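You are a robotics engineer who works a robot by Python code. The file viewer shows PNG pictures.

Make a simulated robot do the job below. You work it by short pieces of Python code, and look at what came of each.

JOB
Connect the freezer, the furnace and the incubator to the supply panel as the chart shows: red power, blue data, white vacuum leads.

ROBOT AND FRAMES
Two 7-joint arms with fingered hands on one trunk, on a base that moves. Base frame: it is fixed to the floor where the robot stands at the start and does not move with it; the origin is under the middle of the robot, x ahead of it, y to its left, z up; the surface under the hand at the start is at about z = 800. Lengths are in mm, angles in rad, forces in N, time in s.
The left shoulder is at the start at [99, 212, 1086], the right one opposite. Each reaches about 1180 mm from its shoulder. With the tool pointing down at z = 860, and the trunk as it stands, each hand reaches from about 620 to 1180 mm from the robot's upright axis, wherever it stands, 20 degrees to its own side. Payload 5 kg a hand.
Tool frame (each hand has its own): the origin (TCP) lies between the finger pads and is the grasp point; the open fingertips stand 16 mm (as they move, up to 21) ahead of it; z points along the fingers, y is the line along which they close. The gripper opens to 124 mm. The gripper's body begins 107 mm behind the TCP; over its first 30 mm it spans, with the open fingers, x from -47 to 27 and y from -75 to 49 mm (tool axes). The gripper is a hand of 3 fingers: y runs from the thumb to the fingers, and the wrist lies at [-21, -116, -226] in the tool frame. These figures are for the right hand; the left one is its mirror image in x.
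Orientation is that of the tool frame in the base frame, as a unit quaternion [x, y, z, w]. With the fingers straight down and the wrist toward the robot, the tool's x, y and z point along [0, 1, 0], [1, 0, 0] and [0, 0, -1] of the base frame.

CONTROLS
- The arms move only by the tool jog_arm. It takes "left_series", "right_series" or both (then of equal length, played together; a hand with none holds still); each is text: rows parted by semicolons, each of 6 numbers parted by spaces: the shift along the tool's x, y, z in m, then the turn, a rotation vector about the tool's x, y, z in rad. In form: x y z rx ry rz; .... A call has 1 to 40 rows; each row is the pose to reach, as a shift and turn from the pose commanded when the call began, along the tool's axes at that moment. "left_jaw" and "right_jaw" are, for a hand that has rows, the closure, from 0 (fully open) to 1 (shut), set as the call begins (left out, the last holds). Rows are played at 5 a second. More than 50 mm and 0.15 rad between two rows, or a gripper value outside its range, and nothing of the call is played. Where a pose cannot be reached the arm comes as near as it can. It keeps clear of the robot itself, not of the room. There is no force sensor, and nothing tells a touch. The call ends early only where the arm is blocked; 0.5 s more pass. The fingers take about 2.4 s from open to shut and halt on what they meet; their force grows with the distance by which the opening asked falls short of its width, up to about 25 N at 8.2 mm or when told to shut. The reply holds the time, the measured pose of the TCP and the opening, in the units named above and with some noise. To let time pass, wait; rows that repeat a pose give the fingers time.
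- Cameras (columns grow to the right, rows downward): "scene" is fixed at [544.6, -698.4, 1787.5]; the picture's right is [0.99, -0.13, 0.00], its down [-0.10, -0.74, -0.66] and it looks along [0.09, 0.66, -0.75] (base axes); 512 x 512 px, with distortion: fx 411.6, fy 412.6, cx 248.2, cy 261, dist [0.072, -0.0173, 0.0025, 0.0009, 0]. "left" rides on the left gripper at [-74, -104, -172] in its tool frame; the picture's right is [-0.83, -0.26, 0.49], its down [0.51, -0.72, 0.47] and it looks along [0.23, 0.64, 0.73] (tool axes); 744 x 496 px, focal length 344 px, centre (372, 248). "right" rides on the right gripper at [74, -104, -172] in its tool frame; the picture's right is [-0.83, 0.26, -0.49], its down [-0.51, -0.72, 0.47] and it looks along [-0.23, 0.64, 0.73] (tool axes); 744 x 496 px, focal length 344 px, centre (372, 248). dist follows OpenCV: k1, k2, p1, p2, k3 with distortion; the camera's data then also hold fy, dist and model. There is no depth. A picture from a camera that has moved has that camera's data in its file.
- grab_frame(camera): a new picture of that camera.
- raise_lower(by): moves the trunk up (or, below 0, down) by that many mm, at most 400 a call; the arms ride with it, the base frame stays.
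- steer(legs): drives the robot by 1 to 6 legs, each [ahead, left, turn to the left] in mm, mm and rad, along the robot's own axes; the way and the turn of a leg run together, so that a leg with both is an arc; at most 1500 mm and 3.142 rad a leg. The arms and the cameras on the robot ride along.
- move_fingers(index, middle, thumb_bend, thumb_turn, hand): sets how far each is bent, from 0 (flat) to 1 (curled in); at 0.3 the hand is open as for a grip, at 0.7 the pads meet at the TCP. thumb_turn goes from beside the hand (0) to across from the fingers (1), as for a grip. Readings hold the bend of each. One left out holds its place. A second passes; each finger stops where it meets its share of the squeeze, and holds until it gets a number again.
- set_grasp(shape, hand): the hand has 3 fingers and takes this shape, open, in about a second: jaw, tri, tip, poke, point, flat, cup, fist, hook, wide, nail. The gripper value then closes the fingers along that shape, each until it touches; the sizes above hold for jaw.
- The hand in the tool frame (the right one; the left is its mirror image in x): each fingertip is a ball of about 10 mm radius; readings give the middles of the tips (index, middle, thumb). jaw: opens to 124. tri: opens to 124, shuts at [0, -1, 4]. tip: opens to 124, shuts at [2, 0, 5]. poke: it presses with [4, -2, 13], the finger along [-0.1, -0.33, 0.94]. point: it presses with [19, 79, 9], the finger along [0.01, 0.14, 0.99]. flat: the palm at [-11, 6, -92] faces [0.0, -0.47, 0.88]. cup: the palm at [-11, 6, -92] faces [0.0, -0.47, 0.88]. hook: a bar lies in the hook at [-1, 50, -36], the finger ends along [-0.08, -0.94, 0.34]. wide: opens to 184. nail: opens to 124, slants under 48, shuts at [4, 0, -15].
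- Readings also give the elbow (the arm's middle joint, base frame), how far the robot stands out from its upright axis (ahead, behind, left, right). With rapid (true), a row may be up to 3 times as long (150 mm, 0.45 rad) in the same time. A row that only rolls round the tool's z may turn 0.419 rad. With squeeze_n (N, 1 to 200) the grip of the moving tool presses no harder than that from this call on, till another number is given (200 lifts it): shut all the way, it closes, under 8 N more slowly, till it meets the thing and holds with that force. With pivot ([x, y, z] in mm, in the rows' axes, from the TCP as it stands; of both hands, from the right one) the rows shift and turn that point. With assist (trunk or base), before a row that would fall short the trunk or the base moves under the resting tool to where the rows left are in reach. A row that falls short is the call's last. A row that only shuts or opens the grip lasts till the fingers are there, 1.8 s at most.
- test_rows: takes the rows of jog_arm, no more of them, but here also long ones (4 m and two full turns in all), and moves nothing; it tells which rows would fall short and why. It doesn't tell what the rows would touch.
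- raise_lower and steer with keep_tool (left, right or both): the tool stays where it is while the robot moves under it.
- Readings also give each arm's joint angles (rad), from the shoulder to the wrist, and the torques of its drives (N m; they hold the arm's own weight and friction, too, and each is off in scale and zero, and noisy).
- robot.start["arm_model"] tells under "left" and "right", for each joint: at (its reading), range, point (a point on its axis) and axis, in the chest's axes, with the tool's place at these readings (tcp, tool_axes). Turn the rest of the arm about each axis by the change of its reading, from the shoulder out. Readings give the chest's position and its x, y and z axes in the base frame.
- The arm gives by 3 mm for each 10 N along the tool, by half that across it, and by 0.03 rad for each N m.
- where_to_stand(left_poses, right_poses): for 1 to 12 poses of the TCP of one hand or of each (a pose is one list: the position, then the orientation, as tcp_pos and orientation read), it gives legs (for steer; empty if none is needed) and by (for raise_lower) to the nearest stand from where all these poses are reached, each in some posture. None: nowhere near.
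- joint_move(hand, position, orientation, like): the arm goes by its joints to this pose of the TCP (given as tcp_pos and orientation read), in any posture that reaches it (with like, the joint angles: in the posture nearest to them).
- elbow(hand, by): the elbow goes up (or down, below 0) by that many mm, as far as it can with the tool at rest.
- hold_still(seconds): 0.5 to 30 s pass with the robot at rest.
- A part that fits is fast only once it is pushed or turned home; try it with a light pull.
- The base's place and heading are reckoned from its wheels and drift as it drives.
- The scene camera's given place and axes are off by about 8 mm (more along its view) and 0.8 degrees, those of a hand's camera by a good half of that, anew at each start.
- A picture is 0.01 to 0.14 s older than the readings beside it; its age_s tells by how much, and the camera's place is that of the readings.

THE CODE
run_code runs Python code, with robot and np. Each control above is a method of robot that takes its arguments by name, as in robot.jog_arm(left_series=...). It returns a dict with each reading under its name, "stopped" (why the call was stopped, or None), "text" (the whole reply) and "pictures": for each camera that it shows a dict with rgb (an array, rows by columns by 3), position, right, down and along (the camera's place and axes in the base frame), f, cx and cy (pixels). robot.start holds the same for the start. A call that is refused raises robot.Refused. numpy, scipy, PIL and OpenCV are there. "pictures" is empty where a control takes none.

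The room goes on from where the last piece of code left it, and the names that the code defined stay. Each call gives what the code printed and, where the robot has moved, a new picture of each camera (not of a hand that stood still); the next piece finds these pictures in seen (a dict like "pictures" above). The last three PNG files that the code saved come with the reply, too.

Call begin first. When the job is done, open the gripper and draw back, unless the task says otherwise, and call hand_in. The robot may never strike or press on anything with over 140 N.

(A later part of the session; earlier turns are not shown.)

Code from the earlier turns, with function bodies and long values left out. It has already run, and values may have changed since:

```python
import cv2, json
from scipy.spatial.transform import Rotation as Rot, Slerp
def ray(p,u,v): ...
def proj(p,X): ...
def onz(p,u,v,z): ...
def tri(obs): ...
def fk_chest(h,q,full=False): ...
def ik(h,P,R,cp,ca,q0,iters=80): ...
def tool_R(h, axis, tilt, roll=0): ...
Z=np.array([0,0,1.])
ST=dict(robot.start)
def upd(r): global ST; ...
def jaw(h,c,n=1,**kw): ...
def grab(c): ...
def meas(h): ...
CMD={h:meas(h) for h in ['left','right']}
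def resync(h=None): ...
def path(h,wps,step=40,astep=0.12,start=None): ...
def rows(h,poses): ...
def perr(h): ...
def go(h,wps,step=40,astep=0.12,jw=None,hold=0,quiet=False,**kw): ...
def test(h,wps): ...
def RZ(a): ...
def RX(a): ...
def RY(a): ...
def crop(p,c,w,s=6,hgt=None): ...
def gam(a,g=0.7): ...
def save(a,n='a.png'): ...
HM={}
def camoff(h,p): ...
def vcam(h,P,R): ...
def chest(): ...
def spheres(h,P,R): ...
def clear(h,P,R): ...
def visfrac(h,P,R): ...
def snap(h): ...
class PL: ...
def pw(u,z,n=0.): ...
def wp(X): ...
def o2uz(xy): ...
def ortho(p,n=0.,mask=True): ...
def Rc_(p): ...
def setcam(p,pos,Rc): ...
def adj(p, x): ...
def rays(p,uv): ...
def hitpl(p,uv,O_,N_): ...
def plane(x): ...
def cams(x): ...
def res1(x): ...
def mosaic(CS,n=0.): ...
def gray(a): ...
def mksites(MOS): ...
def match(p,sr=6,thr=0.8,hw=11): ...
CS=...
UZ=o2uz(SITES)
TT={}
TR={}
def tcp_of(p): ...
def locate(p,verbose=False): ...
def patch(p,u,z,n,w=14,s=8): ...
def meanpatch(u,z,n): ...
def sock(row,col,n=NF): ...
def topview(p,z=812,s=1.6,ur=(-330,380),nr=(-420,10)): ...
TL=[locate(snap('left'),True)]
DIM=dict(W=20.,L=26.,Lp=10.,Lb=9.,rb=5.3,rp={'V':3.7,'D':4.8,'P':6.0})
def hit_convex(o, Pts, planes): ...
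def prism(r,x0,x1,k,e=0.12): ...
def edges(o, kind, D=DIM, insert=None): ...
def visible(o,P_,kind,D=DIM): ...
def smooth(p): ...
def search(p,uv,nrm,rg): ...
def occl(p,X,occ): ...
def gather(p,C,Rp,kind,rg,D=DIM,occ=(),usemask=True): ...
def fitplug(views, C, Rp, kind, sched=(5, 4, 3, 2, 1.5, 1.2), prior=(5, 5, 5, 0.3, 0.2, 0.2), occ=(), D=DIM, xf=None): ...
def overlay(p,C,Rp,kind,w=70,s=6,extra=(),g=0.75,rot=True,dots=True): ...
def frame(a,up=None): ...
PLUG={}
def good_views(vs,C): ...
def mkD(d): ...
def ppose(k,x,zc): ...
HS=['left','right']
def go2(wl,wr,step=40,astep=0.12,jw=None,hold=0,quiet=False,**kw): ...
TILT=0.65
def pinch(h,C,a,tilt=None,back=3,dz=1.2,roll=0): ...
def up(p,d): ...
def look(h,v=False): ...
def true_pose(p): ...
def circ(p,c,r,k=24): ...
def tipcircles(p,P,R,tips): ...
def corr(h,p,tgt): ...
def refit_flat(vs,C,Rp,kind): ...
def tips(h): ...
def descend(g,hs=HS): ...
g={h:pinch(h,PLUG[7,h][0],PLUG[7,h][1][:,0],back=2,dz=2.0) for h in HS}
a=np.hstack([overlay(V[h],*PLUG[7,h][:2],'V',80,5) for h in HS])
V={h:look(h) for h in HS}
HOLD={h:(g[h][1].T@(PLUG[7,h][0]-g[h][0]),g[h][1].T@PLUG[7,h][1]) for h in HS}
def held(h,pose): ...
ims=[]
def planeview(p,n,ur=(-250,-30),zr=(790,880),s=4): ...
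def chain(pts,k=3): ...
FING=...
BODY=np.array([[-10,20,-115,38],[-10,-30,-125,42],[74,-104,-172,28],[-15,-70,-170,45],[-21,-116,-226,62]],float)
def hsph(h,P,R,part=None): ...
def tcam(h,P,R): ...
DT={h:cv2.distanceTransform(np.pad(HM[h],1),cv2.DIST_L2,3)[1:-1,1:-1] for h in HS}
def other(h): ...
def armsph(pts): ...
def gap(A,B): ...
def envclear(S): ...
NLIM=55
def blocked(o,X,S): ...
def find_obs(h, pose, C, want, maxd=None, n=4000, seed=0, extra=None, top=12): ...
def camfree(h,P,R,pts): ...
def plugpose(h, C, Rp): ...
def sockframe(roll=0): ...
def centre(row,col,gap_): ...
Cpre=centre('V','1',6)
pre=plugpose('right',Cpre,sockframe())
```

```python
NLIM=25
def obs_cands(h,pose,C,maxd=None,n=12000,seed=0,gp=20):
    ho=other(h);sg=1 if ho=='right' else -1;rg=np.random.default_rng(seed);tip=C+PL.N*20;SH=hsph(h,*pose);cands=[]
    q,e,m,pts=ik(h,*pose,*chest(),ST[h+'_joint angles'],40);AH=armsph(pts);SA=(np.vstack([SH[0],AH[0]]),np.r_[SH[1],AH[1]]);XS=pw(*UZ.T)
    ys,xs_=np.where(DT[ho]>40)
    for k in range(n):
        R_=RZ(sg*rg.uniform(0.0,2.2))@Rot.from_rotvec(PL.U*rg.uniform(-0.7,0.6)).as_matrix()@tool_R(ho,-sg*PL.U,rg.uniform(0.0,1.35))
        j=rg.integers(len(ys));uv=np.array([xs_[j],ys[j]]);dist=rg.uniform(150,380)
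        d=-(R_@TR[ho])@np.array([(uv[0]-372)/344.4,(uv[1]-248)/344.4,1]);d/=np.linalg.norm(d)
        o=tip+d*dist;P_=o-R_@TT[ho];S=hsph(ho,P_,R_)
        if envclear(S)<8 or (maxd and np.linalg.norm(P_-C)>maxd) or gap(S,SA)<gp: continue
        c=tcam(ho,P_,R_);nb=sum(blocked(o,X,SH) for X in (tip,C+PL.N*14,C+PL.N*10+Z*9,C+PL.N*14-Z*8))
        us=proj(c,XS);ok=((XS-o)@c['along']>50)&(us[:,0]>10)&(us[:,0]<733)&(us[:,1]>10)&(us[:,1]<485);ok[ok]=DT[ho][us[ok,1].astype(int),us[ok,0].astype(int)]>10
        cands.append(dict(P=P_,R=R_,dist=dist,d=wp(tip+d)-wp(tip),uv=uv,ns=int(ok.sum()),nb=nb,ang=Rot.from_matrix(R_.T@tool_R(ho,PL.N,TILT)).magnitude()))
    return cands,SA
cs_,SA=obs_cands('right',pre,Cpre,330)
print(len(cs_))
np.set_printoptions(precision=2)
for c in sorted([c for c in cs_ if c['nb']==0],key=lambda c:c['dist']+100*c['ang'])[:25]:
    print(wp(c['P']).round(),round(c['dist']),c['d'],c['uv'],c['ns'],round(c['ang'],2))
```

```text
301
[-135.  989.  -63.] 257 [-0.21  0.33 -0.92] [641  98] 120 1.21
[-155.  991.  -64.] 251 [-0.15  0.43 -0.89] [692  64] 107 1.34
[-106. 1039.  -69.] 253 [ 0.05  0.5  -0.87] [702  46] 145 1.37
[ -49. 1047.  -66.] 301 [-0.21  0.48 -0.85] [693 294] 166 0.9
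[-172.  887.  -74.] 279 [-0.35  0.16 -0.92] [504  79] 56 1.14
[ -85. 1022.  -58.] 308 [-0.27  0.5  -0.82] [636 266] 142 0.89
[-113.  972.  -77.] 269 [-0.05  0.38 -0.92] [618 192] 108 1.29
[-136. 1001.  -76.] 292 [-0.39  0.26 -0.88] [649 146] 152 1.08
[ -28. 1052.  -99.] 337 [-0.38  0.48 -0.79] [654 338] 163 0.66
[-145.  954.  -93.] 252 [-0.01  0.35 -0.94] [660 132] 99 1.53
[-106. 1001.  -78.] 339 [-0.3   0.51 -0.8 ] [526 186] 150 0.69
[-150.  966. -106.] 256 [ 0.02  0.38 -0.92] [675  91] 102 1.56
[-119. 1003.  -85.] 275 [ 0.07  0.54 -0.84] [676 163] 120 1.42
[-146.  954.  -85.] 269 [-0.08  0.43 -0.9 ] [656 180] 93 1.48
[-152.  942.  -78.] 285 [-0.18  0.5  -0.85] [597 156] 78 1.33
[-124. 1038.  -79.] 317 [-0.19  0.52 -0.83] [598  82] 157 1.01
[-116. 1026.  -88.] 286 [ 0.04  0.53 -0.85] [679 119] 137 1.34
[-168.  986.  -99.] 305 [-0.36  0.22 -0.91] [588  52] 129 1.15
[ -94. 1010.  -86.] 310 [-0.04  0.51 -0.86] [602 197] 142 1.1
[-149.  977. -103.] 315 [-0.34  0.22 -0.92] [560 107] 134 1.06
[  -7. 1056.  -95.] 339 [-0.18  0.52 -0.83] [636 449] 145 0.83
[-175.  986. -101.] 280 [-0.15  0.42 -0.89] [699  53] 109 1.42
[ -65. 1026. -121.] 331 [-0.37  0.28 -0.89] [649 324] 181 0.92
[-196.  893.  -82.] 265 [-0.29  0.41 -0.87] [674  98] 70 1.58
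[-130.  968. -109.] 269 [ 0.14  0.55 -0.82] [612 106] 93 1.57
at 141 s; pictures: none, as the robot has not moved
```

```python
np.set_printoptions(precision=1)
def pp(h,u,z,n,yaw=0,roll=0): # yaw: 0 = pin toward the panel, pi/2 = pin outward as on the table
    sg=1 if h=='left' else -1
    return plugpose(h,pw(u,z,n),RZ(sg*yaw)@sockframe(roll))
wl=[pp('left',-150,900,-290,1.4),pp('left',-140,950,-270,0.8),pp('left',-150,955,-230,0)]
wr=[pp('right',225,900,-290,1.4),pp('right',160,950,-270,0.8),pp('right',70,955,-230,0)]
print(test('left',wl).split('\n')[0],test('right',wr).split('\n')[0])
go2(wl,wr,step=25,astep=0.1,hold=3)
for h in HS: print(h,tips(h))
V={h:look(h,True) for h in HS}
save(np.vstack([np.hstack([overlay(V[k],*held(h,tcp_of(V[h])),'V',80 if k==h else 50,5 if k==h else 8) for h in HS]) for k in HS]))
```

```text
every row is in reach every row is in reach
left at [-150.   961.  -232.8] err [0.3 1.1 0.3] [-0.2 -0.2  0. ] open 11.8 t 145.7
right at [  68.8  960.5 -233.4] err [-0.2  0.1 -0.2] [ 0.1  0.1 -0.2] open 11.8 t 145.7
left [[-2.0, 17.1, 5.8], [-0.6, -19.1, 4.0]]
right [[2.9, 15.9, 5.9], [-0.3, -20.2, 4.5]]
locate left 24 0.05 [-0.   0.5  0.6  0.3 -0.6 -1.3]
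locate right 26 0.02 [-0.1  0.1  0.5  0.2 -0.3  0.2]
at 146 s; pictures: scene, right, left, a.png
```

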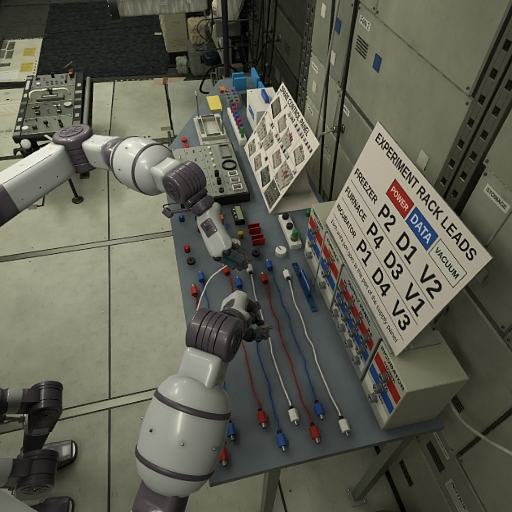

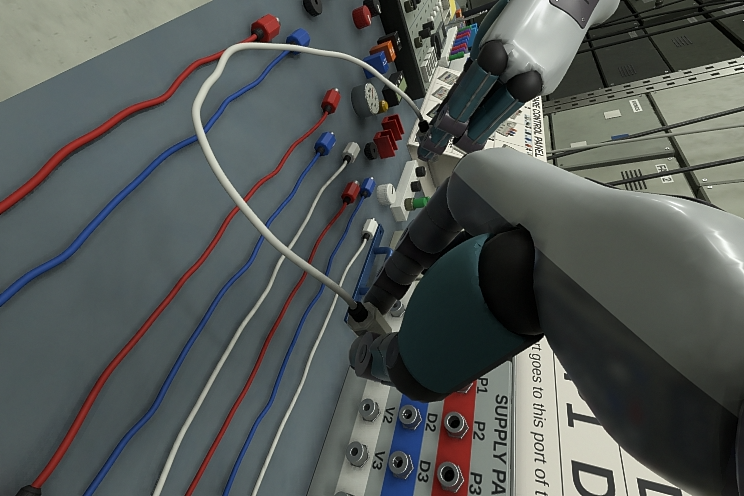

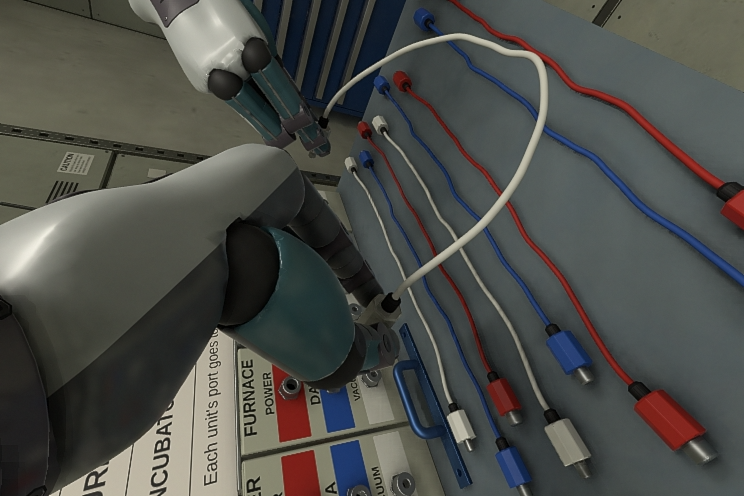

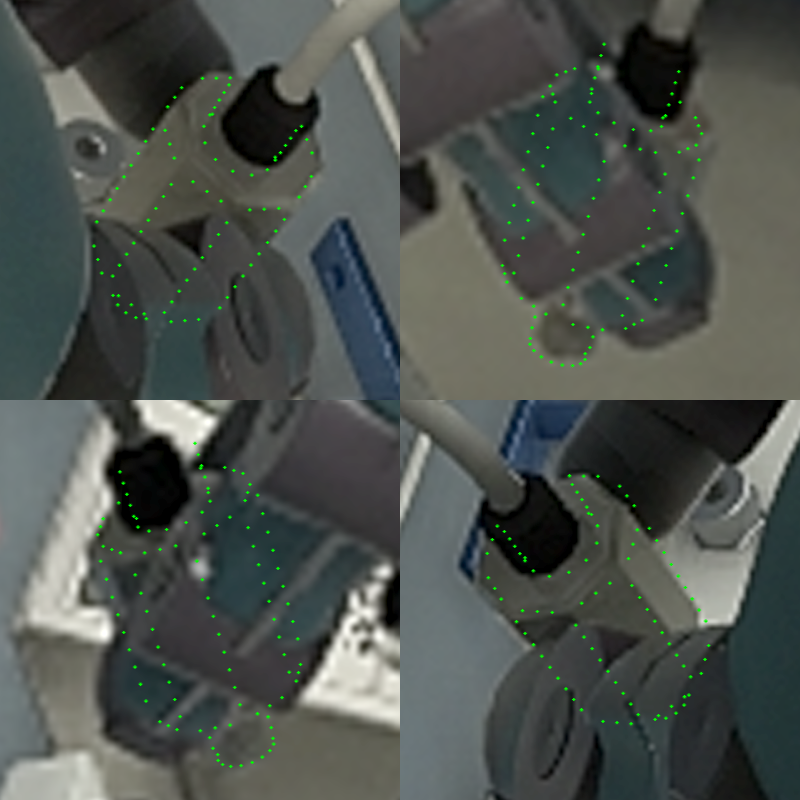

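```python
cs_,SA=obs_cands('right',pre,Cpre,380,n=60000,gp=15)
np.set_printoptions(precision=2)
print(len(cs_))
SH=hsph('right',*pre)
for c in cs_:
    o=c['P']+c['R']@TT['left'];c['pin']=sum(not blocked(o,X,SH) and not hit_convex(sockframe().T@(o-Cpre),(sockframe().T@(X-Cpre))[None],prism(9.6,-13,13,8))[0] for X in [Cpre+PL.N*a+Z*b+PL.U*e for a in (17,22.5) for b,e in ((4,0),(-4,0),(0,4),(0,-4))])
bins={}
for c in cs_:
    k=(round(c['d'][0]/0.15),round(c['d'][1]/0.15))
    if c['pin']>=3 and(k not in bins or c['dist']<bins[k]['dist']): bins[k]=c
for k in sorted(bins):
    c=bins[k];print(k,wp(c['P']).round(),round(c['dist']),c['d'],c['uv'],c['ns'],round(c['ang'],2),c['pin'],c['nb'])
```

```text
1611
(-6, 1) [-116.  964.  -74.] 344 [-0.84  0.18 -0.51] [514 265] 139 0.8 3 4
(-6, 3) [-86. 988. -64.] 344 [-0.83  0.39 -0.4 ] [516 369] 106 0.75 6 2
(-5, 1) [-103.  986.  -77.] 335 [-0.82  0.22 -0.53] [562 312] 153 0.83 3 4
(-5, 2) [-108. 1003.  -66.] 330 [-0.82  0.24 -0.52] [602 322] 163 0.89 3 4
(-5, 3) [ -22. 1009.  -57.] 298 [-0.73  0.51 -0.46] [592 342] 114 0.7 4 3
(-5, 4) [ -14. 1034.  -57.] 294 [-0.7   0.53 -0.48] [652 306] 155 0.78 3 4
(0, 6) [-119. 1001. -142.] 360 [ 0.01  0.91 -0.42] [442  95] 51 1.66 5 3
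at 146 s; pictures: none, as the robot has not moved
```

```python
np.set_printoptions(precision=1)
def pick_obs(h,cs_,SA,want,wang=60,top=40,key='nb'):
    ho=other(h);want=np.array(want,float);want/=np.linalg.norm(want)
    sc=lambda c:c['dist']+300*np.arccos(np.clip(c['d']@want,-1,1))+(50*c['nb'] if key=='nb' else -25*c['pin'])+max(0,80-c['ns'])*2+wang*c['ang']
    for c in sorted(cs_,key=sc)[:top]:
        q,e,m,pts=ik(ho,c['P'],c['R'],*chest(),ST[ho+'_joint angles'],40)
        if e<2 and m>0.2 and gap(armsph(pts),SA)>20 and camfree(ho,c['P'],c['R'],pts):
            print('obs',ho,wp(c['P']),'dist',round(c['dist']),'dir',c['d']*10,'uv',c['uv'],'sites',c['ns'],'nb',c['nb'],'ang',round(c['ang'],2),'marg',round(m,2),'gap',round(gap(hsph(ho,c['P'],c['R']),SA)),'env',round(envclear(hsph(ho,c['P'],c['R']))));return c['P'],c['R']
    print('none')
ob1=pick_obs('right',cs_,SA,(-0.35,0.4,-0.85))
ob2=pick_obs('right',cs_,SA,(-0.8,0.35,-0.45),key='pin')
def pathcheck(wl,wr):
    a=CMD['left'];b=CMD['right'];out=[]
    for x,y in zip(wl,wr):
        m=[1e9,1e9]
        for t in np.linspace(0,1,12):
            ps=[]
            for h,(P,R),(P1,R1) in (('left',a,x),('right',b,y)):
                R1=R if R1 is None else R1
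                ps.append(hsph(h,P+(P1-P)*t,Rot.from_rotvec(Rot.from_matrix(R1@R.T).as_rotvec()*t).as_matrix()@R))
            m=[min(m[0],gap(*ps)),min(m[1],min((-wp(S[0])[:,2]-S[1]).min() for S in ps))]
        out.append(np.round(m).tolist());a=(x[0],a[1] if x[1] is None else x[1]);b=(y[0],b[1] if y[1] is None else y[1])
    return out
wr=[pp('right',20,880,-130),pp('right',1.5,860,-70),plugpose('right',centre('V','1',8),sockframe())]
wl=[pp('left',-170,930,-130),(ob1[0]-PL.N*30+PL.U*20,ob1[1]),ob1]
print(pathcheck(wl,wr),test('left',wl).split('\n')[0],test('right',wr).split('\n')[0])
```

```text
obs left [-110.6 1025.1  -65.7] dist 288 dir [-3.3  3.6 -8.7] uv [661 146] sites 154 nb 0 ang 1.01 marg 0.74 gap 50 env 19
obs left [ -81.8 1037.2  -57.2] dist 343 dir [-7.6  4.5 -4.7] uv [570 203] sites 189 nb 3 ang 0.82 marg 0.84 gap 39 env 10
[[55.0, 121.0], [38.0, 61.0], [50.0, 35.0]] every row is in reach every row is in reach
at 146 s; pictures: scene
```

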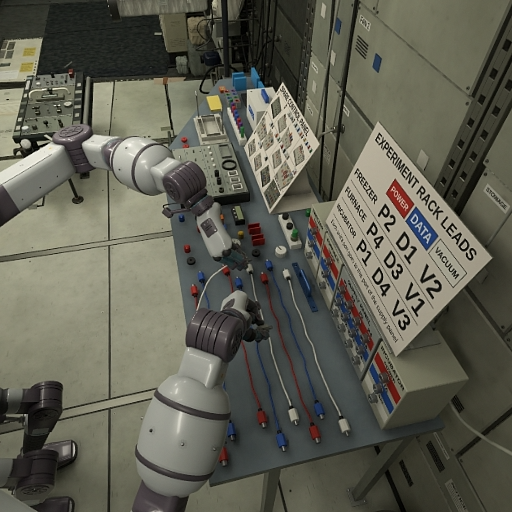

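```python
go2(wl,wr,step=20,astep=0.08,hold=2)
V={h:look(h,True) for h in HS}
C,Rp=held('right',tcp_of(V['right']))
save(np.hstack([overlay(V['right'],C,Rp,'V',80,8),overlay(V['left'],C,Rp,'V',80,8,extra=[sock('V','1')])]))
```

```text
left at [-111.5 1023.1  -64.8] err [ 0.8  1.  -2. ] [-0.1 -0.1  0. ] open 12.5 t 150.9
right at [  0.6 858.1 -49. ] err [-1.3 -0.3 -0.1] [ 0.1  0.1 -0.2] open 11.0 t 150.9
locate left 93 0.04 [ 0.8  0.2  0.   0.  -0.4 -2.3]
locate right 17 0.05 [-1.1  0.8  0.8  0.5 -0.5  0.9]
at 151 s; pictures: scene, right, left, a.png
```

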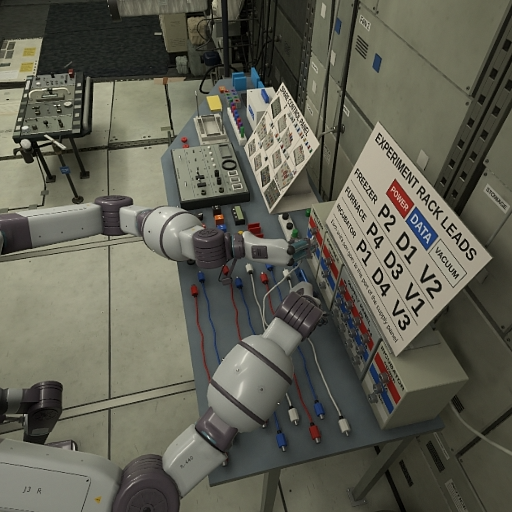

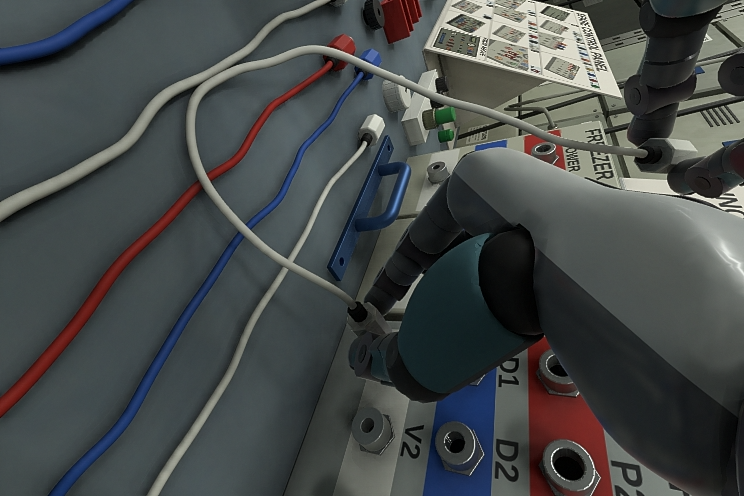

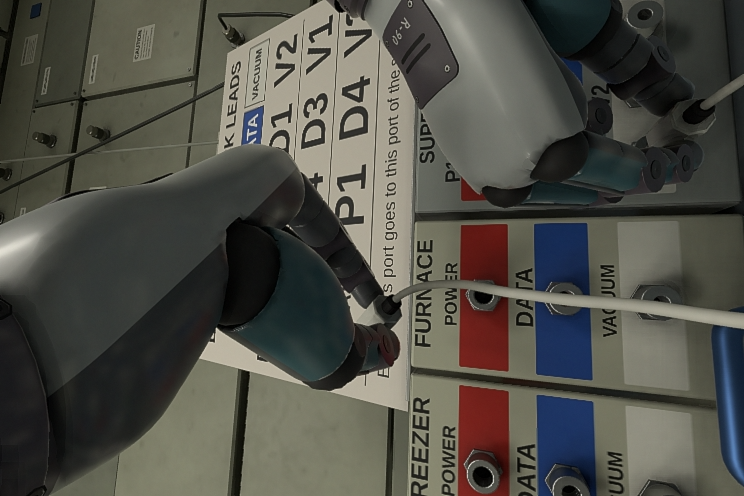

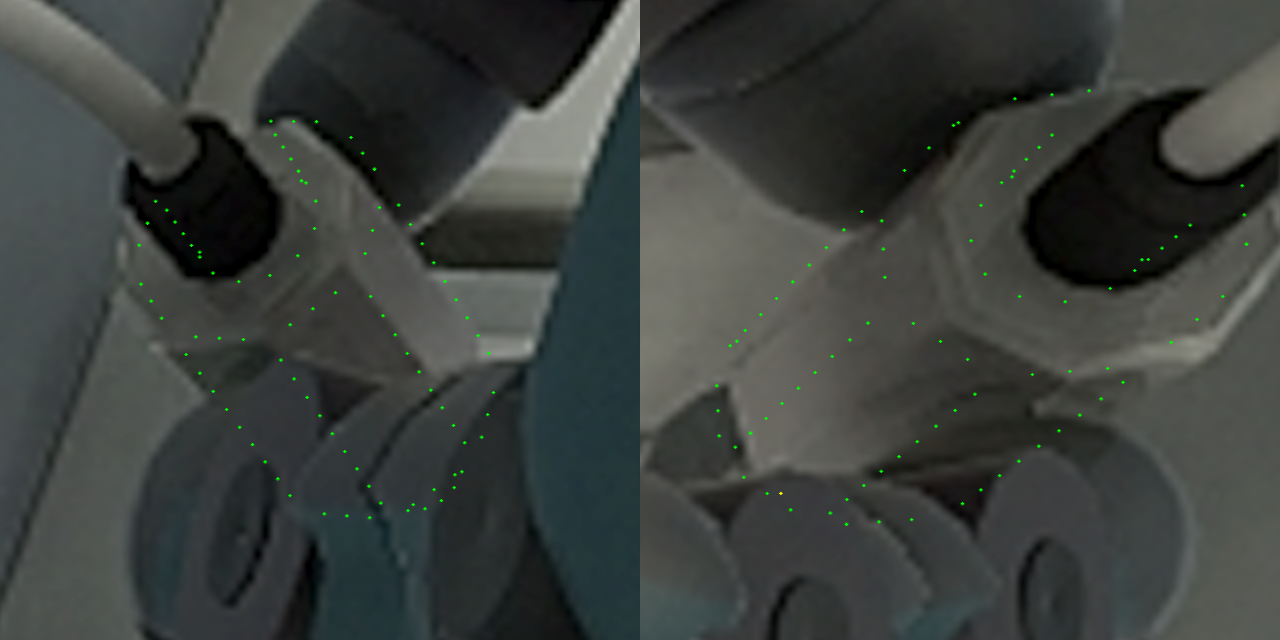

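```python
polyc=np.array([(344,352),(348,336),(357,330),(367.5,325.5),(381.5,329),(396,326),(398,313),(410,283),(440,250),(440,175),(460,143),(510,140),(600,175),(744,200),(744,496),(680,496),(540,358),(500,388),(440,426),(390,418),(340,392)])
m=np.ones((496,744),np.uint8);cv2.fillPoly(m,[(polyc*4).astype(np.int32)],0,shift=2);HC={'right':m,'left':m[:,::-1].copy()}
def look(h,v=False,k=1):
    p=snap(h)
    if k>1:
        fr=[p['rgb']]+[grab(h)['rgb'] for _ in range(k-1)];p['rgb']=np.mean(fr,0).astype(np.float32)
    p=locate(p,v);p['tips']=np.array(ST[h+'_fingertips']);return p
def search(p,uv,nrm,rg):
    s=np.arange(-rg-0.5,rg+0.51,0.125);Q=(uv[:,None]+s[None,:,None]*nrm[:,None]).astype(np.float32);t=np.c_[-nrm[:,1],nrm[:,0]].astype(np.float32)
    pf=sum(cv2.remap(smooth(p),Q[...,0]+k*t[:,None,0],Q[...,1]+k*t[:,None,1],cv2.INTER_CUBIC) for k in (-1.2,-0.6,0,0.6,1.2))/5
    g=np.linalg.norm(pf[:,8:]-pf[:,:-8],axis=2);s=s[4:-4]
    pk=np.zeros_like(g,bool);pk[:,1:-1]=(g[:,1:-1]>=g[:,:-2])&(g[:,1:-1]>g[:,2:])
    sc=np.sqrt(np.minimum(g,40))*pk*np.exp(-(s/rg)**2*1.0);i=sc.argmax(1);gg=g[np.arange(len(g)),i]*(sc.max(1)>0)
    return s[i],np.clip((gg-3)/15,0,1)
def enh(im):
    im=im.astype(np.float32);lo,hi=np.percentile(im,[0.5,99.5]);return (np.clip((im-lo)/(hi-lo),0,1)**0.8*255).astype(np.uint8)
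def overlay(p,C,Rp,kind,w=70,s=6,extra=(),g=0.75,dots=True,gs=None):
    c=proj(p,C);im=enh(crop(p,c,w,s)).copy();o=Rp.T@(p['position']-C);P_,T_,G_=edges(o,kind);ok=visible(o,P_,kind)
    def px(X): return (np.atleast_2d(proj(p,X))-c+w/2)*s
    if dots:
        use=np.zeros(len(ok),bool)
        if gs: use[gs['idx']]=True
        else: use=ok
        for q,u_ in zip(px(C+P_[ok]@Rp.T),use[ok]): cv2.circle(im,tuple((q*8).round().astype(int)),9 if u_ else 5,(0,255,0) if u_ else (255,0,255),-1,cv2.LINE_AA,3)
    for X in extra:
        for q in px(X): cv2.circle(im,tuple((q*8).round().astype(int)),8,(255,255,0),-1,cv2.LINE_AA,3)
    return im
def fingocc(h,pose):
    S=hsph(h,*pose);r=S[1].copy();return [(c,rr) for c,rr in zip(S[0],r)]
def occl(p,X,occ):
    bad=np.zeros(len(X),bool);o=p['position'];v=X-o;Ld=np.linalg.norm(v,axis=1);v=v/Ld[:,None]
    for c,r in occ:
        t=v@(c-o);d=np.linalg.norm((c-o)-t[:,None]*v,axis=1)
        bad|=(d<r)&(t-np.sqrt(np.maximum(r*r-d*d,0))<Ld-3)
    return bad
def ring(row,col,r=None):
    a=np.linspace(0,2*np.pi,20,endpoint=False);r=r or DIM['rp'][row];return sock(row,col)+r*(np.outer(np.cos(a),PL.U)+np.outer(np.sin(a),PL.Z))
def report(C,Rp,row,col,info=None):
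    a=Rp[:,0];tip=C+a*(DIM['L']/2+DIM['Lp']);d=wp(tip)-wp(sock(row,col));aa=wp(C+a)-wp(C);ro=np.degrees(np.arctan2(Rp[:,1]@PL.Z,Rp[:,1]@PL.U))
    print('tip (u,z,n) %.2f %.2f %.2f  yaw %.1f pitch %.1f roll %.1f'%(*d,np.degrees(aa[0]),np.degrees(aa[1]),ro),*([info['n'],info['of'],info['rms']] if info else []));return d
V={h:look(h,True,4) for h in HS}
V['right']['mask']=HC['right']
pose=tcp_of(V['right']);C0,Rp0=held('right',pose);report(C0,Rp0,'V','1')
res=[]
for pitch in (0,-0.08,-0.16):
    Rs=Rp0@Rot.from_rotvec([0,pitch,0]).as_matrix()
    C,Rp,info=fitplug([V['right'],V['left']],C0,Rs,'V',sched=(6,5,4,3,2,1.5,1.2),prior=(2,2,2,.15,.15,.1),occ=[(),fingocc('right',pose)]);report(C,Rp,'V','1',info);res.append((info['n'],C,Rp,info))
_,C,Rp,info=max(res,key=lambda r:r[0]);print(info['sd'][:3],np.degrees(info['sd'][3:]))
save(np.hstack([overlay(V['right'],C,Rp,'V',70,9,gs=info['gs'][0]),overlay(V['left'],C,Rp,'V',90,7,extra=[ring('V','1')],gs=info['gs'][1])]))
```

```text
locate left 93 0.04 [ 0.8  0.2  0.   0.  -0.4 -2.3]
locate right 17 0.05 [-1.1  0.8  0.8  0.5 -0.5  0.9]
tip (u,z,n) 0.10 1.12 -8.27  yaw 0.3 pitch -0.2 roll 0.2
tip (u,z,n) 0.17 0.61 -7.99  yaw 0.3 pitch 2.7 roll -9.4 63 130 0.2
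tip (u,z,n) 0.14 0.63 -8.05  yaw 0.2 pitch 2.7 roll -9.5 63 130 0.21
tip (u,z,n) 0.21 0.63 -8.11  yaw 0.4 pitch 2.7 roll -9.4 62 130 0.21
[0.2 0.1 0.1] [0.9 0.4 0.4]
at 151 s; pictures: a.png
```

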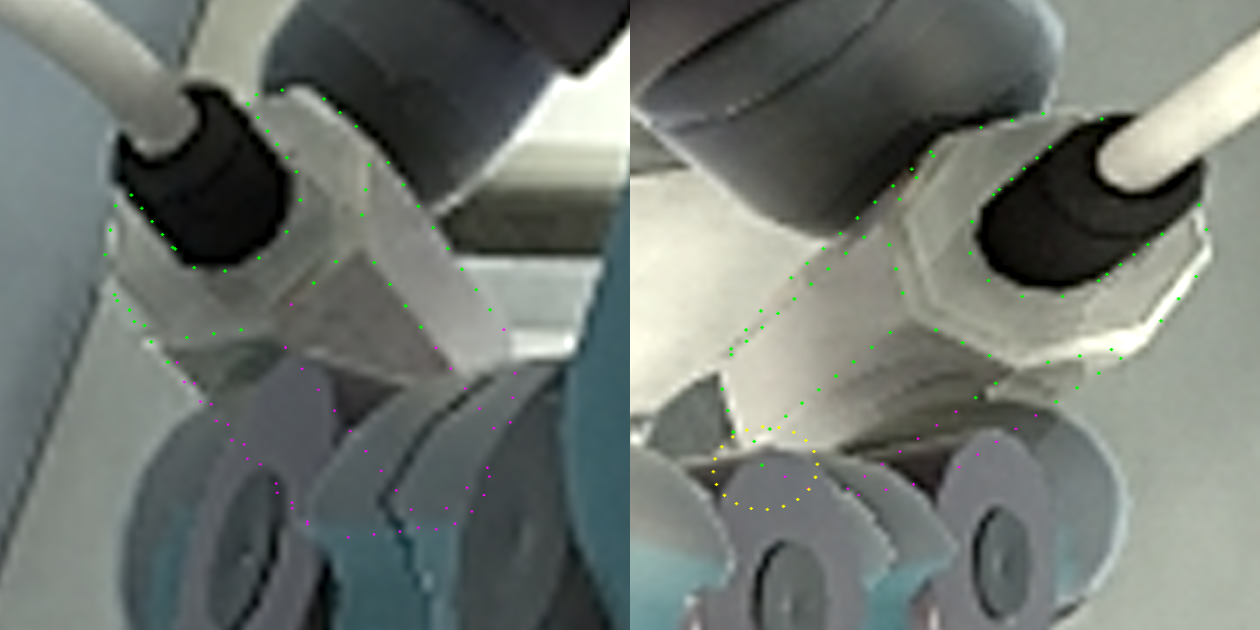

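```python
def sethold(h,pose,C,Rp): HOLD[h]=(pose[1].T@(C-pose[0]),pose[1].T@Rp)
def measure(h,row,col,v=True,starts=(0,-0.07,0.07),sched=(5,4,3,2,1.5,1.2),views=None,prior=(2,2,2,.15,.15,.1)):
    ho=other(h);V={k:look(k) for k in HS};V[h]['mask']=HC[h];pose=tcp_of(V[h]);C0,Rp0=held(h,pose);res=[]
    for pitch in starts:
        C,Rp,info=fitplug([V[h],V[ho]],C0,Rp0@Rot.from_rotvec([0,pitch,0]).as_matrix(),row,sched=sched,prior=prior,occ=[(),fingocc(h,pose)]);res.append((info['n'],C,Rp,info))
    _,C,Rp,info=max(res,key=lambda r:r[0])
    if v: print('sites',V[h]['n'],V[ho]['n'],end=' ')
    d=report(C,Rp,row,col,info);sethold(h,pose,C,Rp)
    return dict(h=h,V=V,C=C,Rp=Rp,info=info,d=d,pose=pose,row=row,col=col)
def show(M,name='a.png',s=7):
    h=M['h'];gs=M['info'].get('gs',[None,None])
    ims=[]
    for p,g_ in ((M['V'][h],gs[0]),(M['V'][other(h)],gs[1])):
        sc=np.linalg.norm(proj(p,M['C']+Z*10)-proj(p,M['C']-Z*10))/20;w=int(np.clip(45*sc,50,110));ims.append(cv2.resize(overlay(p,M['C'],M['Rp'],M['row'],w,70*s/w,extra=[ring(M['row'],M['col'])],gs=g_),(70*s,70*s)))
    save(np.hstack(ims),name)
def aim(M,gap_,rot=1.0,off=(0,0)):
    # command that brings the measured plug onto the socket's axis, its pin end gap_ before the mouth
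    h=M['h'];a=M['Rp'][:,0];rv=np.cross(a,PL.N)*rot;dR=Rot.from_rotvec(rv).as_matrix()
    tip=M['C']+a*(DIM['L']/2+DIM['Lp']);tgt=sock(M['row'],M['col'])-PL.N*gap_-PL.U*off[0]+PL.Z*off[1]
    P,R=CMD[h];return tgt+dR@(P-tip),dR@R
sethold('right',pose,C,Rp)
M=dict(h='right',C=C,Rp=Rp,row='V',col='1')
go('right',[aim(M,4)],step=3,hold=1,quiet=True);M=measure('right','V','1')
go('right',[aim(M,1.5,0.5)],step=3,hold=1,quiet=True);M=measure('right','V','1')
show(M)
```

```text
sites 24 89 tip (u,z,n) -0.04 0.40 -3.97  yaw -0.1 pitch 1.1 roll -11.4 63 128 0.19
sites 30 90 tip (u,z,n) 0.82 -1.28 -1.19  yaw 0.6 pitch 0.4 roll -11.9 63 129 0.2
at 152 s; pictures: scene, right, a.png
```

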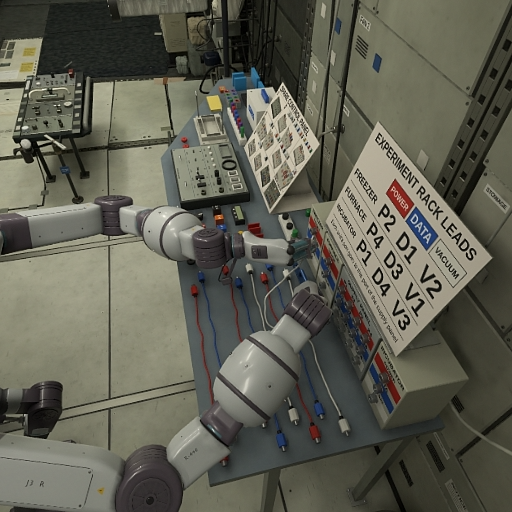

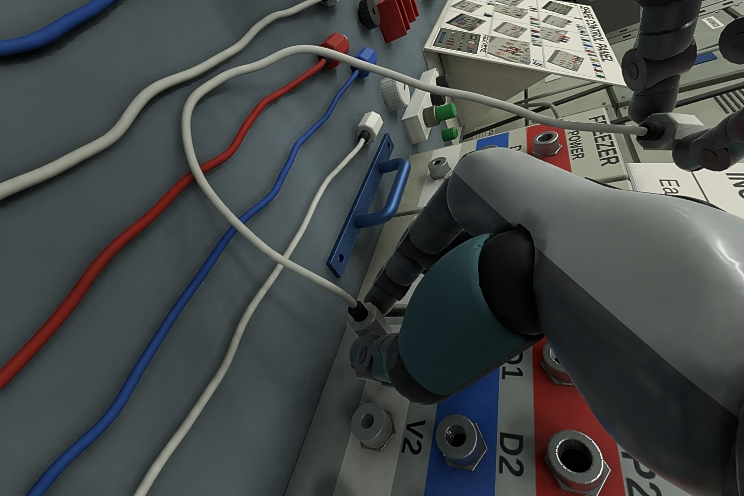

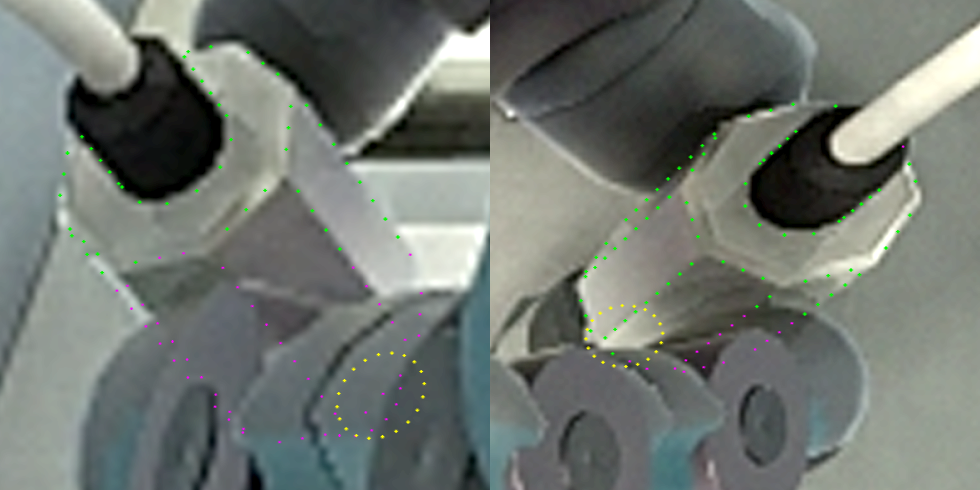

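```python
np.set_printoptions(precision=2)
def dw(v): return np.array([-v@PL.U,v@PL.Z,v@PL.N])
print('arm off',dw(M['pose'][0]-CMD['right'][0]),ST['right_joint angles'])
for i in range(5):
    c0=CMD['right'][0];p0=M['pose'][0]
    go('right',[aim(M,1.2,0.0)],step=3,hold=1,quiet=True);M=measure('right','V','1',starts=(0,),sched=(3,2,1.5,1.2))
    print('  cmd',dw(CMD['right'][0]-c0),'moved',dw(M['pose'][0]-p0),'arm off',dw(M['pose'][0]-CMD['right'][0]),ST['right_joint angles'],ST['chest position'])
```

```text
arm off [ 0.53 -0.45  0.12] [1.794, 0.351, -0.862, 1.196, 1.253, -1.107, -1.19]
sites 29 88 tip (u,z,n) -0.39 0.15 -2.00  yaw 0.6 pitch 0.2 roll -11.8 65 132 0.2
  cmd [-0.82  1.28 -0.01] moved [-1.39  1.24 -0.1 ] arm off [-0.04 -0.49  0.03] [1.794, 0.351, -0.862, 1.199, 1.251, -1.107, -1.187] [-101.1, -175.0, 1102.5]
sites 28 88 tip (u,z,n) -0.48 -0.26 -0.35  yaw 0.6 pitch 0.1 roll -11.8 66 131 0.19
  cmd [ 0.39 -0.15  0.8 ] moved [ 0.14 -0.11  0.87] arm off [-0.3  -0.46  0.11] [1.796, 0.349, -0.862, 1.194, 1.251, -1.107, -1.19] [-101.2, -175.1, 1102.5]
sites 28 88 tip (u,z,n) 0.05 0.73 -1.42  yaw 0.6 pitch 0.3 roll -12.1 66 130 0.19
  cmd [ 0.48  0.26 -0.85] moved [ 0.47  0.92 -1.  ] arm off [-0.3   0.21 -0.04] [1.796, 0.353, -0.862, 1.201, 1.251, -1.108, -1.187] [-101.2, -175.2, 1102.5]
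sites 28 88 tip (u,z,n) 0.34 -0.41 -1.54  yaw 0.6 pitch 0.1 roll -12.0 67 130 0.19
  cmd [-0.05 -0.73  0.22] moved [ 0.34 -1.04 -0.22] arm off [ 0.09 -0.11 -0.48] [1.794, 0.353, -0.862, 1.201, 1.251, -1.107, -1.189] [-101.2, -175.1, 1102.5]
sites 29 88 tip (u,z,n) 0.22 -0.06 -1.48  yaw 0.7 pitch 0.3 roll -11.9 70 130 0.19
  cmd [-0.34  0.41  0.34] moved [-0.17  0.26  0.05] arm off [ 0.26 -0.26 -0.77] [1.796, 0.351, -0.862, 1.199, 1.251, -1.107, -1.187] [-101.1, -175.1, 1102.5]
at 155 s; pictures: scene
```

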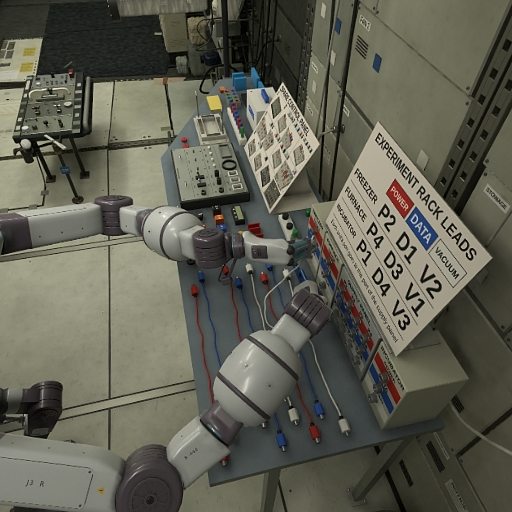

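```python
def adv(h,d,step=1.0,du=0,dz=0,**kw):
    return go(h,[(CMD[h][0]+PL.N*d-PL.U*du+PL.Z*dz,None)],step=step,hold=1,quiet=True,**kw)
def st(M):
    h=M['h'];print('   arm off',dw(M['pose'][0]-CMD[h][0]),'in hand',HOLD[h][0],'tips',tips(h))
st(M)
adv('right',4,du=-0.15);M=measure('right','V','1',starts=(0,));st(M);show(M)
```

```text
arm off [ 0.26 -0.26 -0.77] in hand [ 1.32 -1.09  7.74] tips [[1.6, 15.2, 6.5], [-0.4, -20.0, 2.7]]
sites 30 88 tip (u,z,n) 0.36 -0.33 1.71  yaw 1.3 pitch -2.4 roll -9.4 71 136 0.22
   arm off [-0.25  0.58 -0.47] in hand [ 2.25 -1.64  7.16] tips [[3.3, 15.3, 6.1], [0.7, -19.5, 4.3]]
at 157 s; pictures: scene, right, a.png
```

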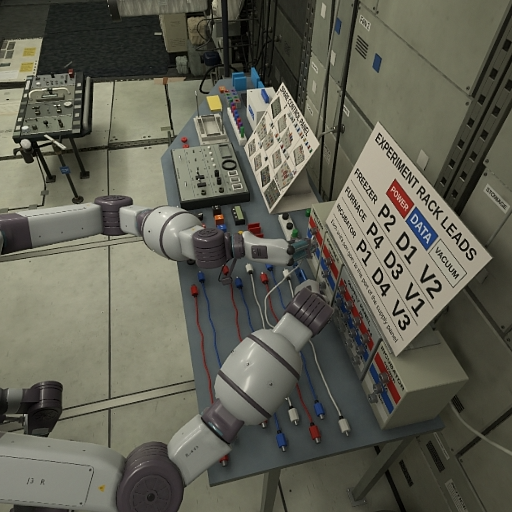

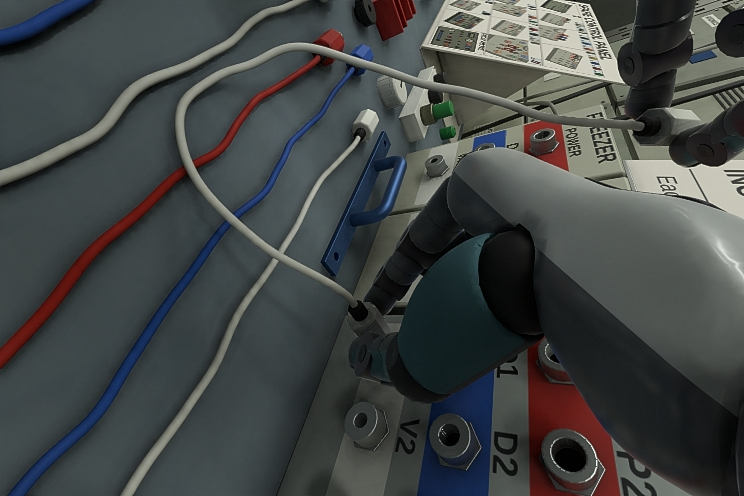

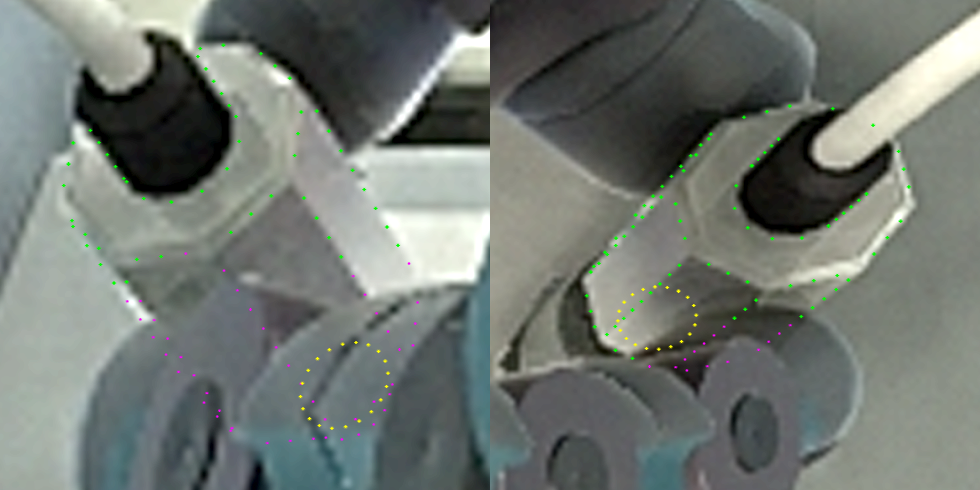

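```python
adv('right',3,dz=-1.0,du=-0.3);M=measure('right','V','1',starts=(0,));st(M)
print(ST['right_joint torques'])
show(M)
```

```text
sites 33 90 tip (u,z,n) 0.20 -0.45 3.93  yaw 1.0 pitch -0.5 roll -8.4 72 135 0.2
   arm off [-0.07  0.31 -1.04] in hand [ 2.22 -1.73  6.7 ] tips [[3.1, 14.5, 4.3], [-0.5, -20.1, 3.0]]
[49.57, 0.51, 12.88, 7.25, 0.34, 2.17, -0.16]
at 159 s; pictures: scene, a.png
```

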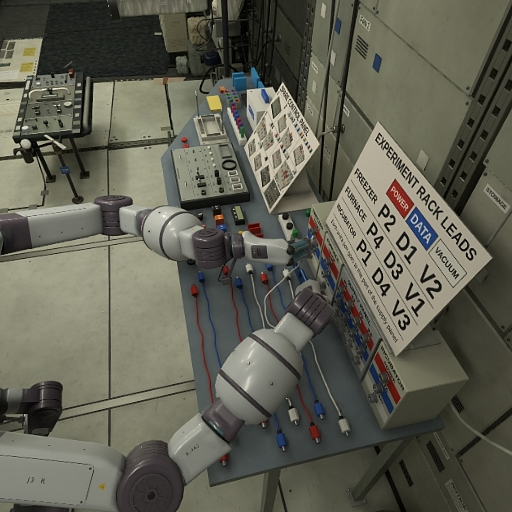

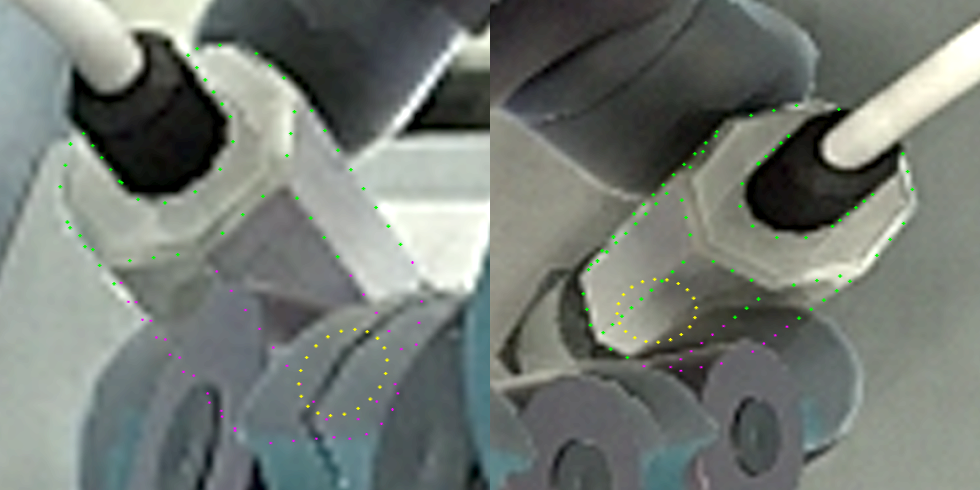

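```python
for d in (3,3,2):
    adv('right',d);M=measure('right','V','1',starts=(0,));st(M);print(ST['right_joint torques'])
    if M['d'][2]>9.5: break
show(M)
```

```text
sites 33 90 tip (u,z,n) 0.35 -0.39 4.77  yaw 2.7 pitch -2.6 roll -7.5 72 140 0.23
   arm off [-0.81  1.41 -2.19] in hand [ 3.12 -1.92  6.35] tips [[3.1, 14.5, 4.3], [0.9, -20.4, 2.7]]
[50.79, 1.8, 12.41, 7.15, -0.1, 2.75, -0.26]
sites 34 89 tip (u,z,n) 0.40 -0.50 5.52  yaw 3.8 pitch -3.0 roll -7.1 79 140 0.24
   arm off [-1.25  1.71 -4.25] in hand [ 3.4  -1.98  6.48] tips [[3.1, 14.5, 4.3], [1.7, -20.7, 3.4]]
[50.69, 1.24, 13.49, 5.93, -0.4, 3.06, -0.39]
sites 35 88 tip (u,z,n) 0.39 -0.44 5.81  yaw 4.3 pitch -4.0 roll -6.7 74 142 0.25
   arm off [-1.33  1.89 -4.98] in hand [ 4.03 -1.86  5.74] tips [[3.1, 14.5, 4.3], [1.7, -20.7, 3.4]]
[52.06, 2.31, 12.74, 6.4, -0.68, 3.36, -0.43]
at 161 s; pictures: scene, right, a.png
```

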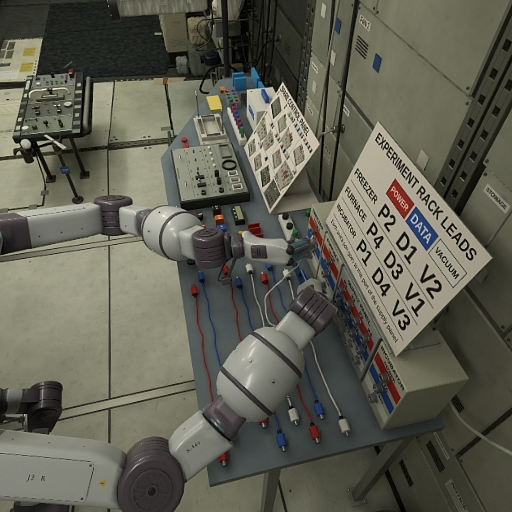

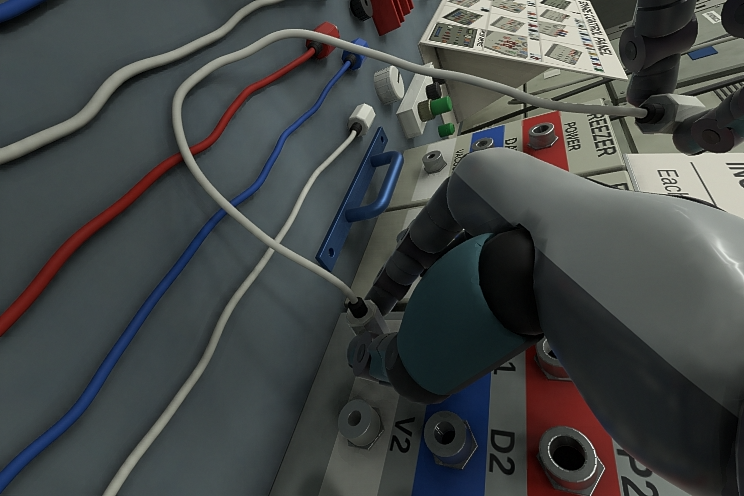

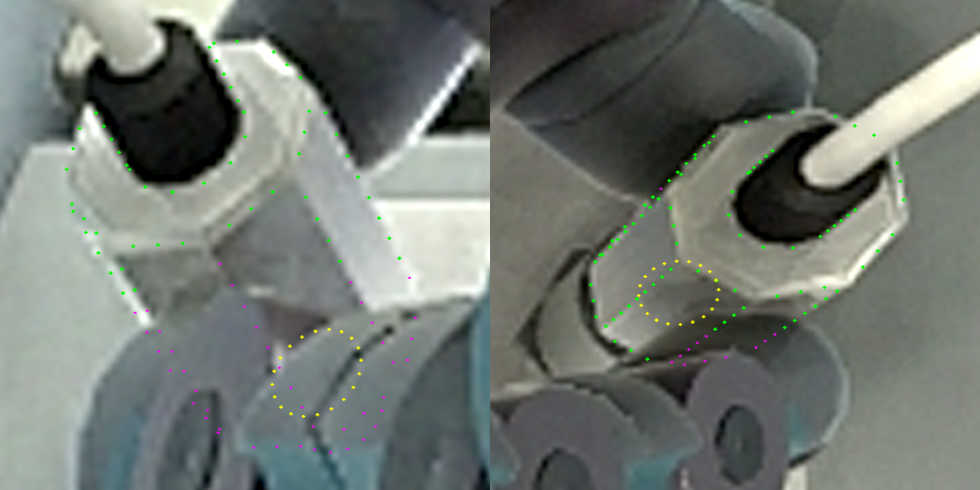

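```python
def straighten(M,d,gain=1.0):
    a=dw(M['Rp'][:,0]);return adv(M['h'],d,du=gain*a[0]*25+0.25*d*(1 if M['h']=='right' else -1),dz=gain*a[1]*25-0.35*d)
for d in (0,2):
    straighten(M,d);M=measure('right','V','1',starts=(0,));st(M);print(ST['right_joint torques'])
show(M)
```

```text
sites 36 91 tip (u,z,n) -0.35 -0.69 6.50  yaw 1.3 pitch -1.4 roll -5.4 74 141 0.3
   arm off [-2.17  2.14 -4.3 ] in hand [ 3.99 -1.29  5.49] tips [[3.1, 14.5, 4.3], [0.4, -19.1, 3.3]]
[50.09, 2.77, 12.61, 5.27, -0.61, 2.86, -0.38]
sites 36 91 tip (u,z,n) -0.15 0.14 7.41  yaw -0.5 pitch 1.6 roll -7.2 69 145 0.22
   arm off [-2.28  2.47 -3.7 ] in hand [ 5.08 -1.23  4.04] tips [[3.1, 14.5, 4.3], [0.1, -19.1, 2.8]]
[50.92, 3.72, 12.81, 5.62, -0.69, 2.78, -0.36]
at 164 s; pictures: scene, right, a.png
```

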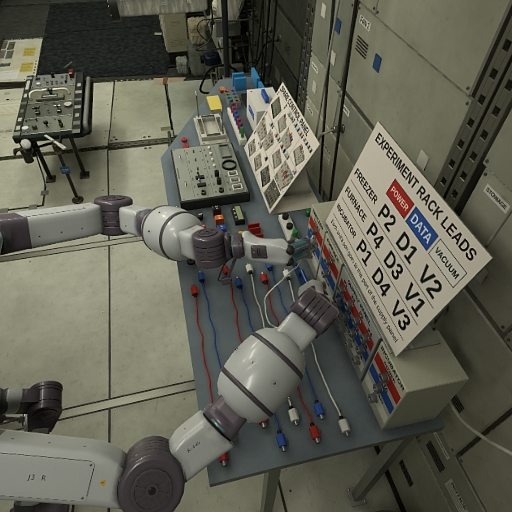

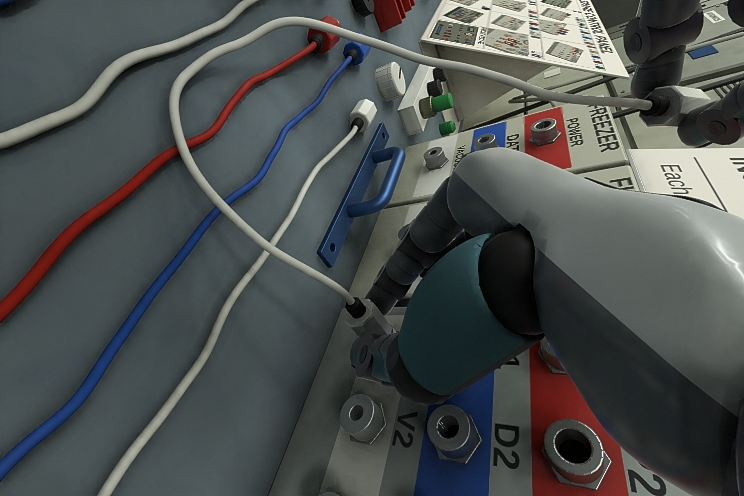

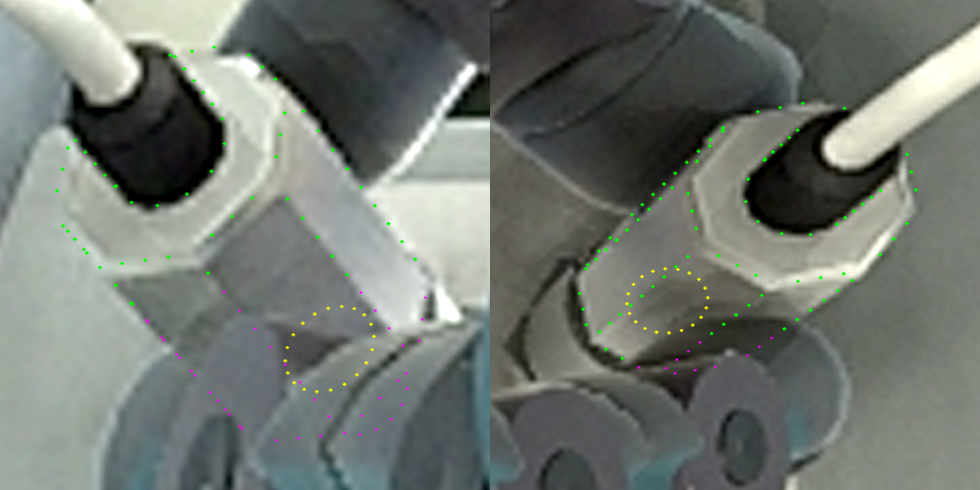

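```python
go('right',[CMD['right']],jw=1.0,hold=4,squeeze_n=15,quiet=True);M=measure('right','V','1',starts=(0,));st(M)
for d in (2,2):
    straighten(M,d,0.6);M=measure('right','V','1',starts=(0,));st(M);print(ST['right_joint torques'])
    if M['d'][2]>9.5: break
show(M)
```

```text
sites 35 91 tip (u,z,n) 0.18 -0.27 8.66  yaw -0.0 pitch 1.5 roll -9.0 65 142 0.21
   arm off [-1.93  2.68 -3.47] in hand [ 4.55 -1.03  5.08] tips [[2.7, 14.8, 5.6], [0.6, -18.1, 2.8]]
sites 37 92 tip (u,z,n) 0.28 -0.33 10.04  yaw 0.2 pitch 0.9 roll -9.8 71 144 0.21
   arm off [-2.19  2.85 -4.07] in hand [ 4.39 -0.8   4.81] tips [[2.7, 14.8, 5.6], [0.6, -18.1, 2.8]]
[49.64, 4.06, 12.27, 5.79, -0.84, 2.6, -0.39]
at 166 s; pictures: scene, a.png
```

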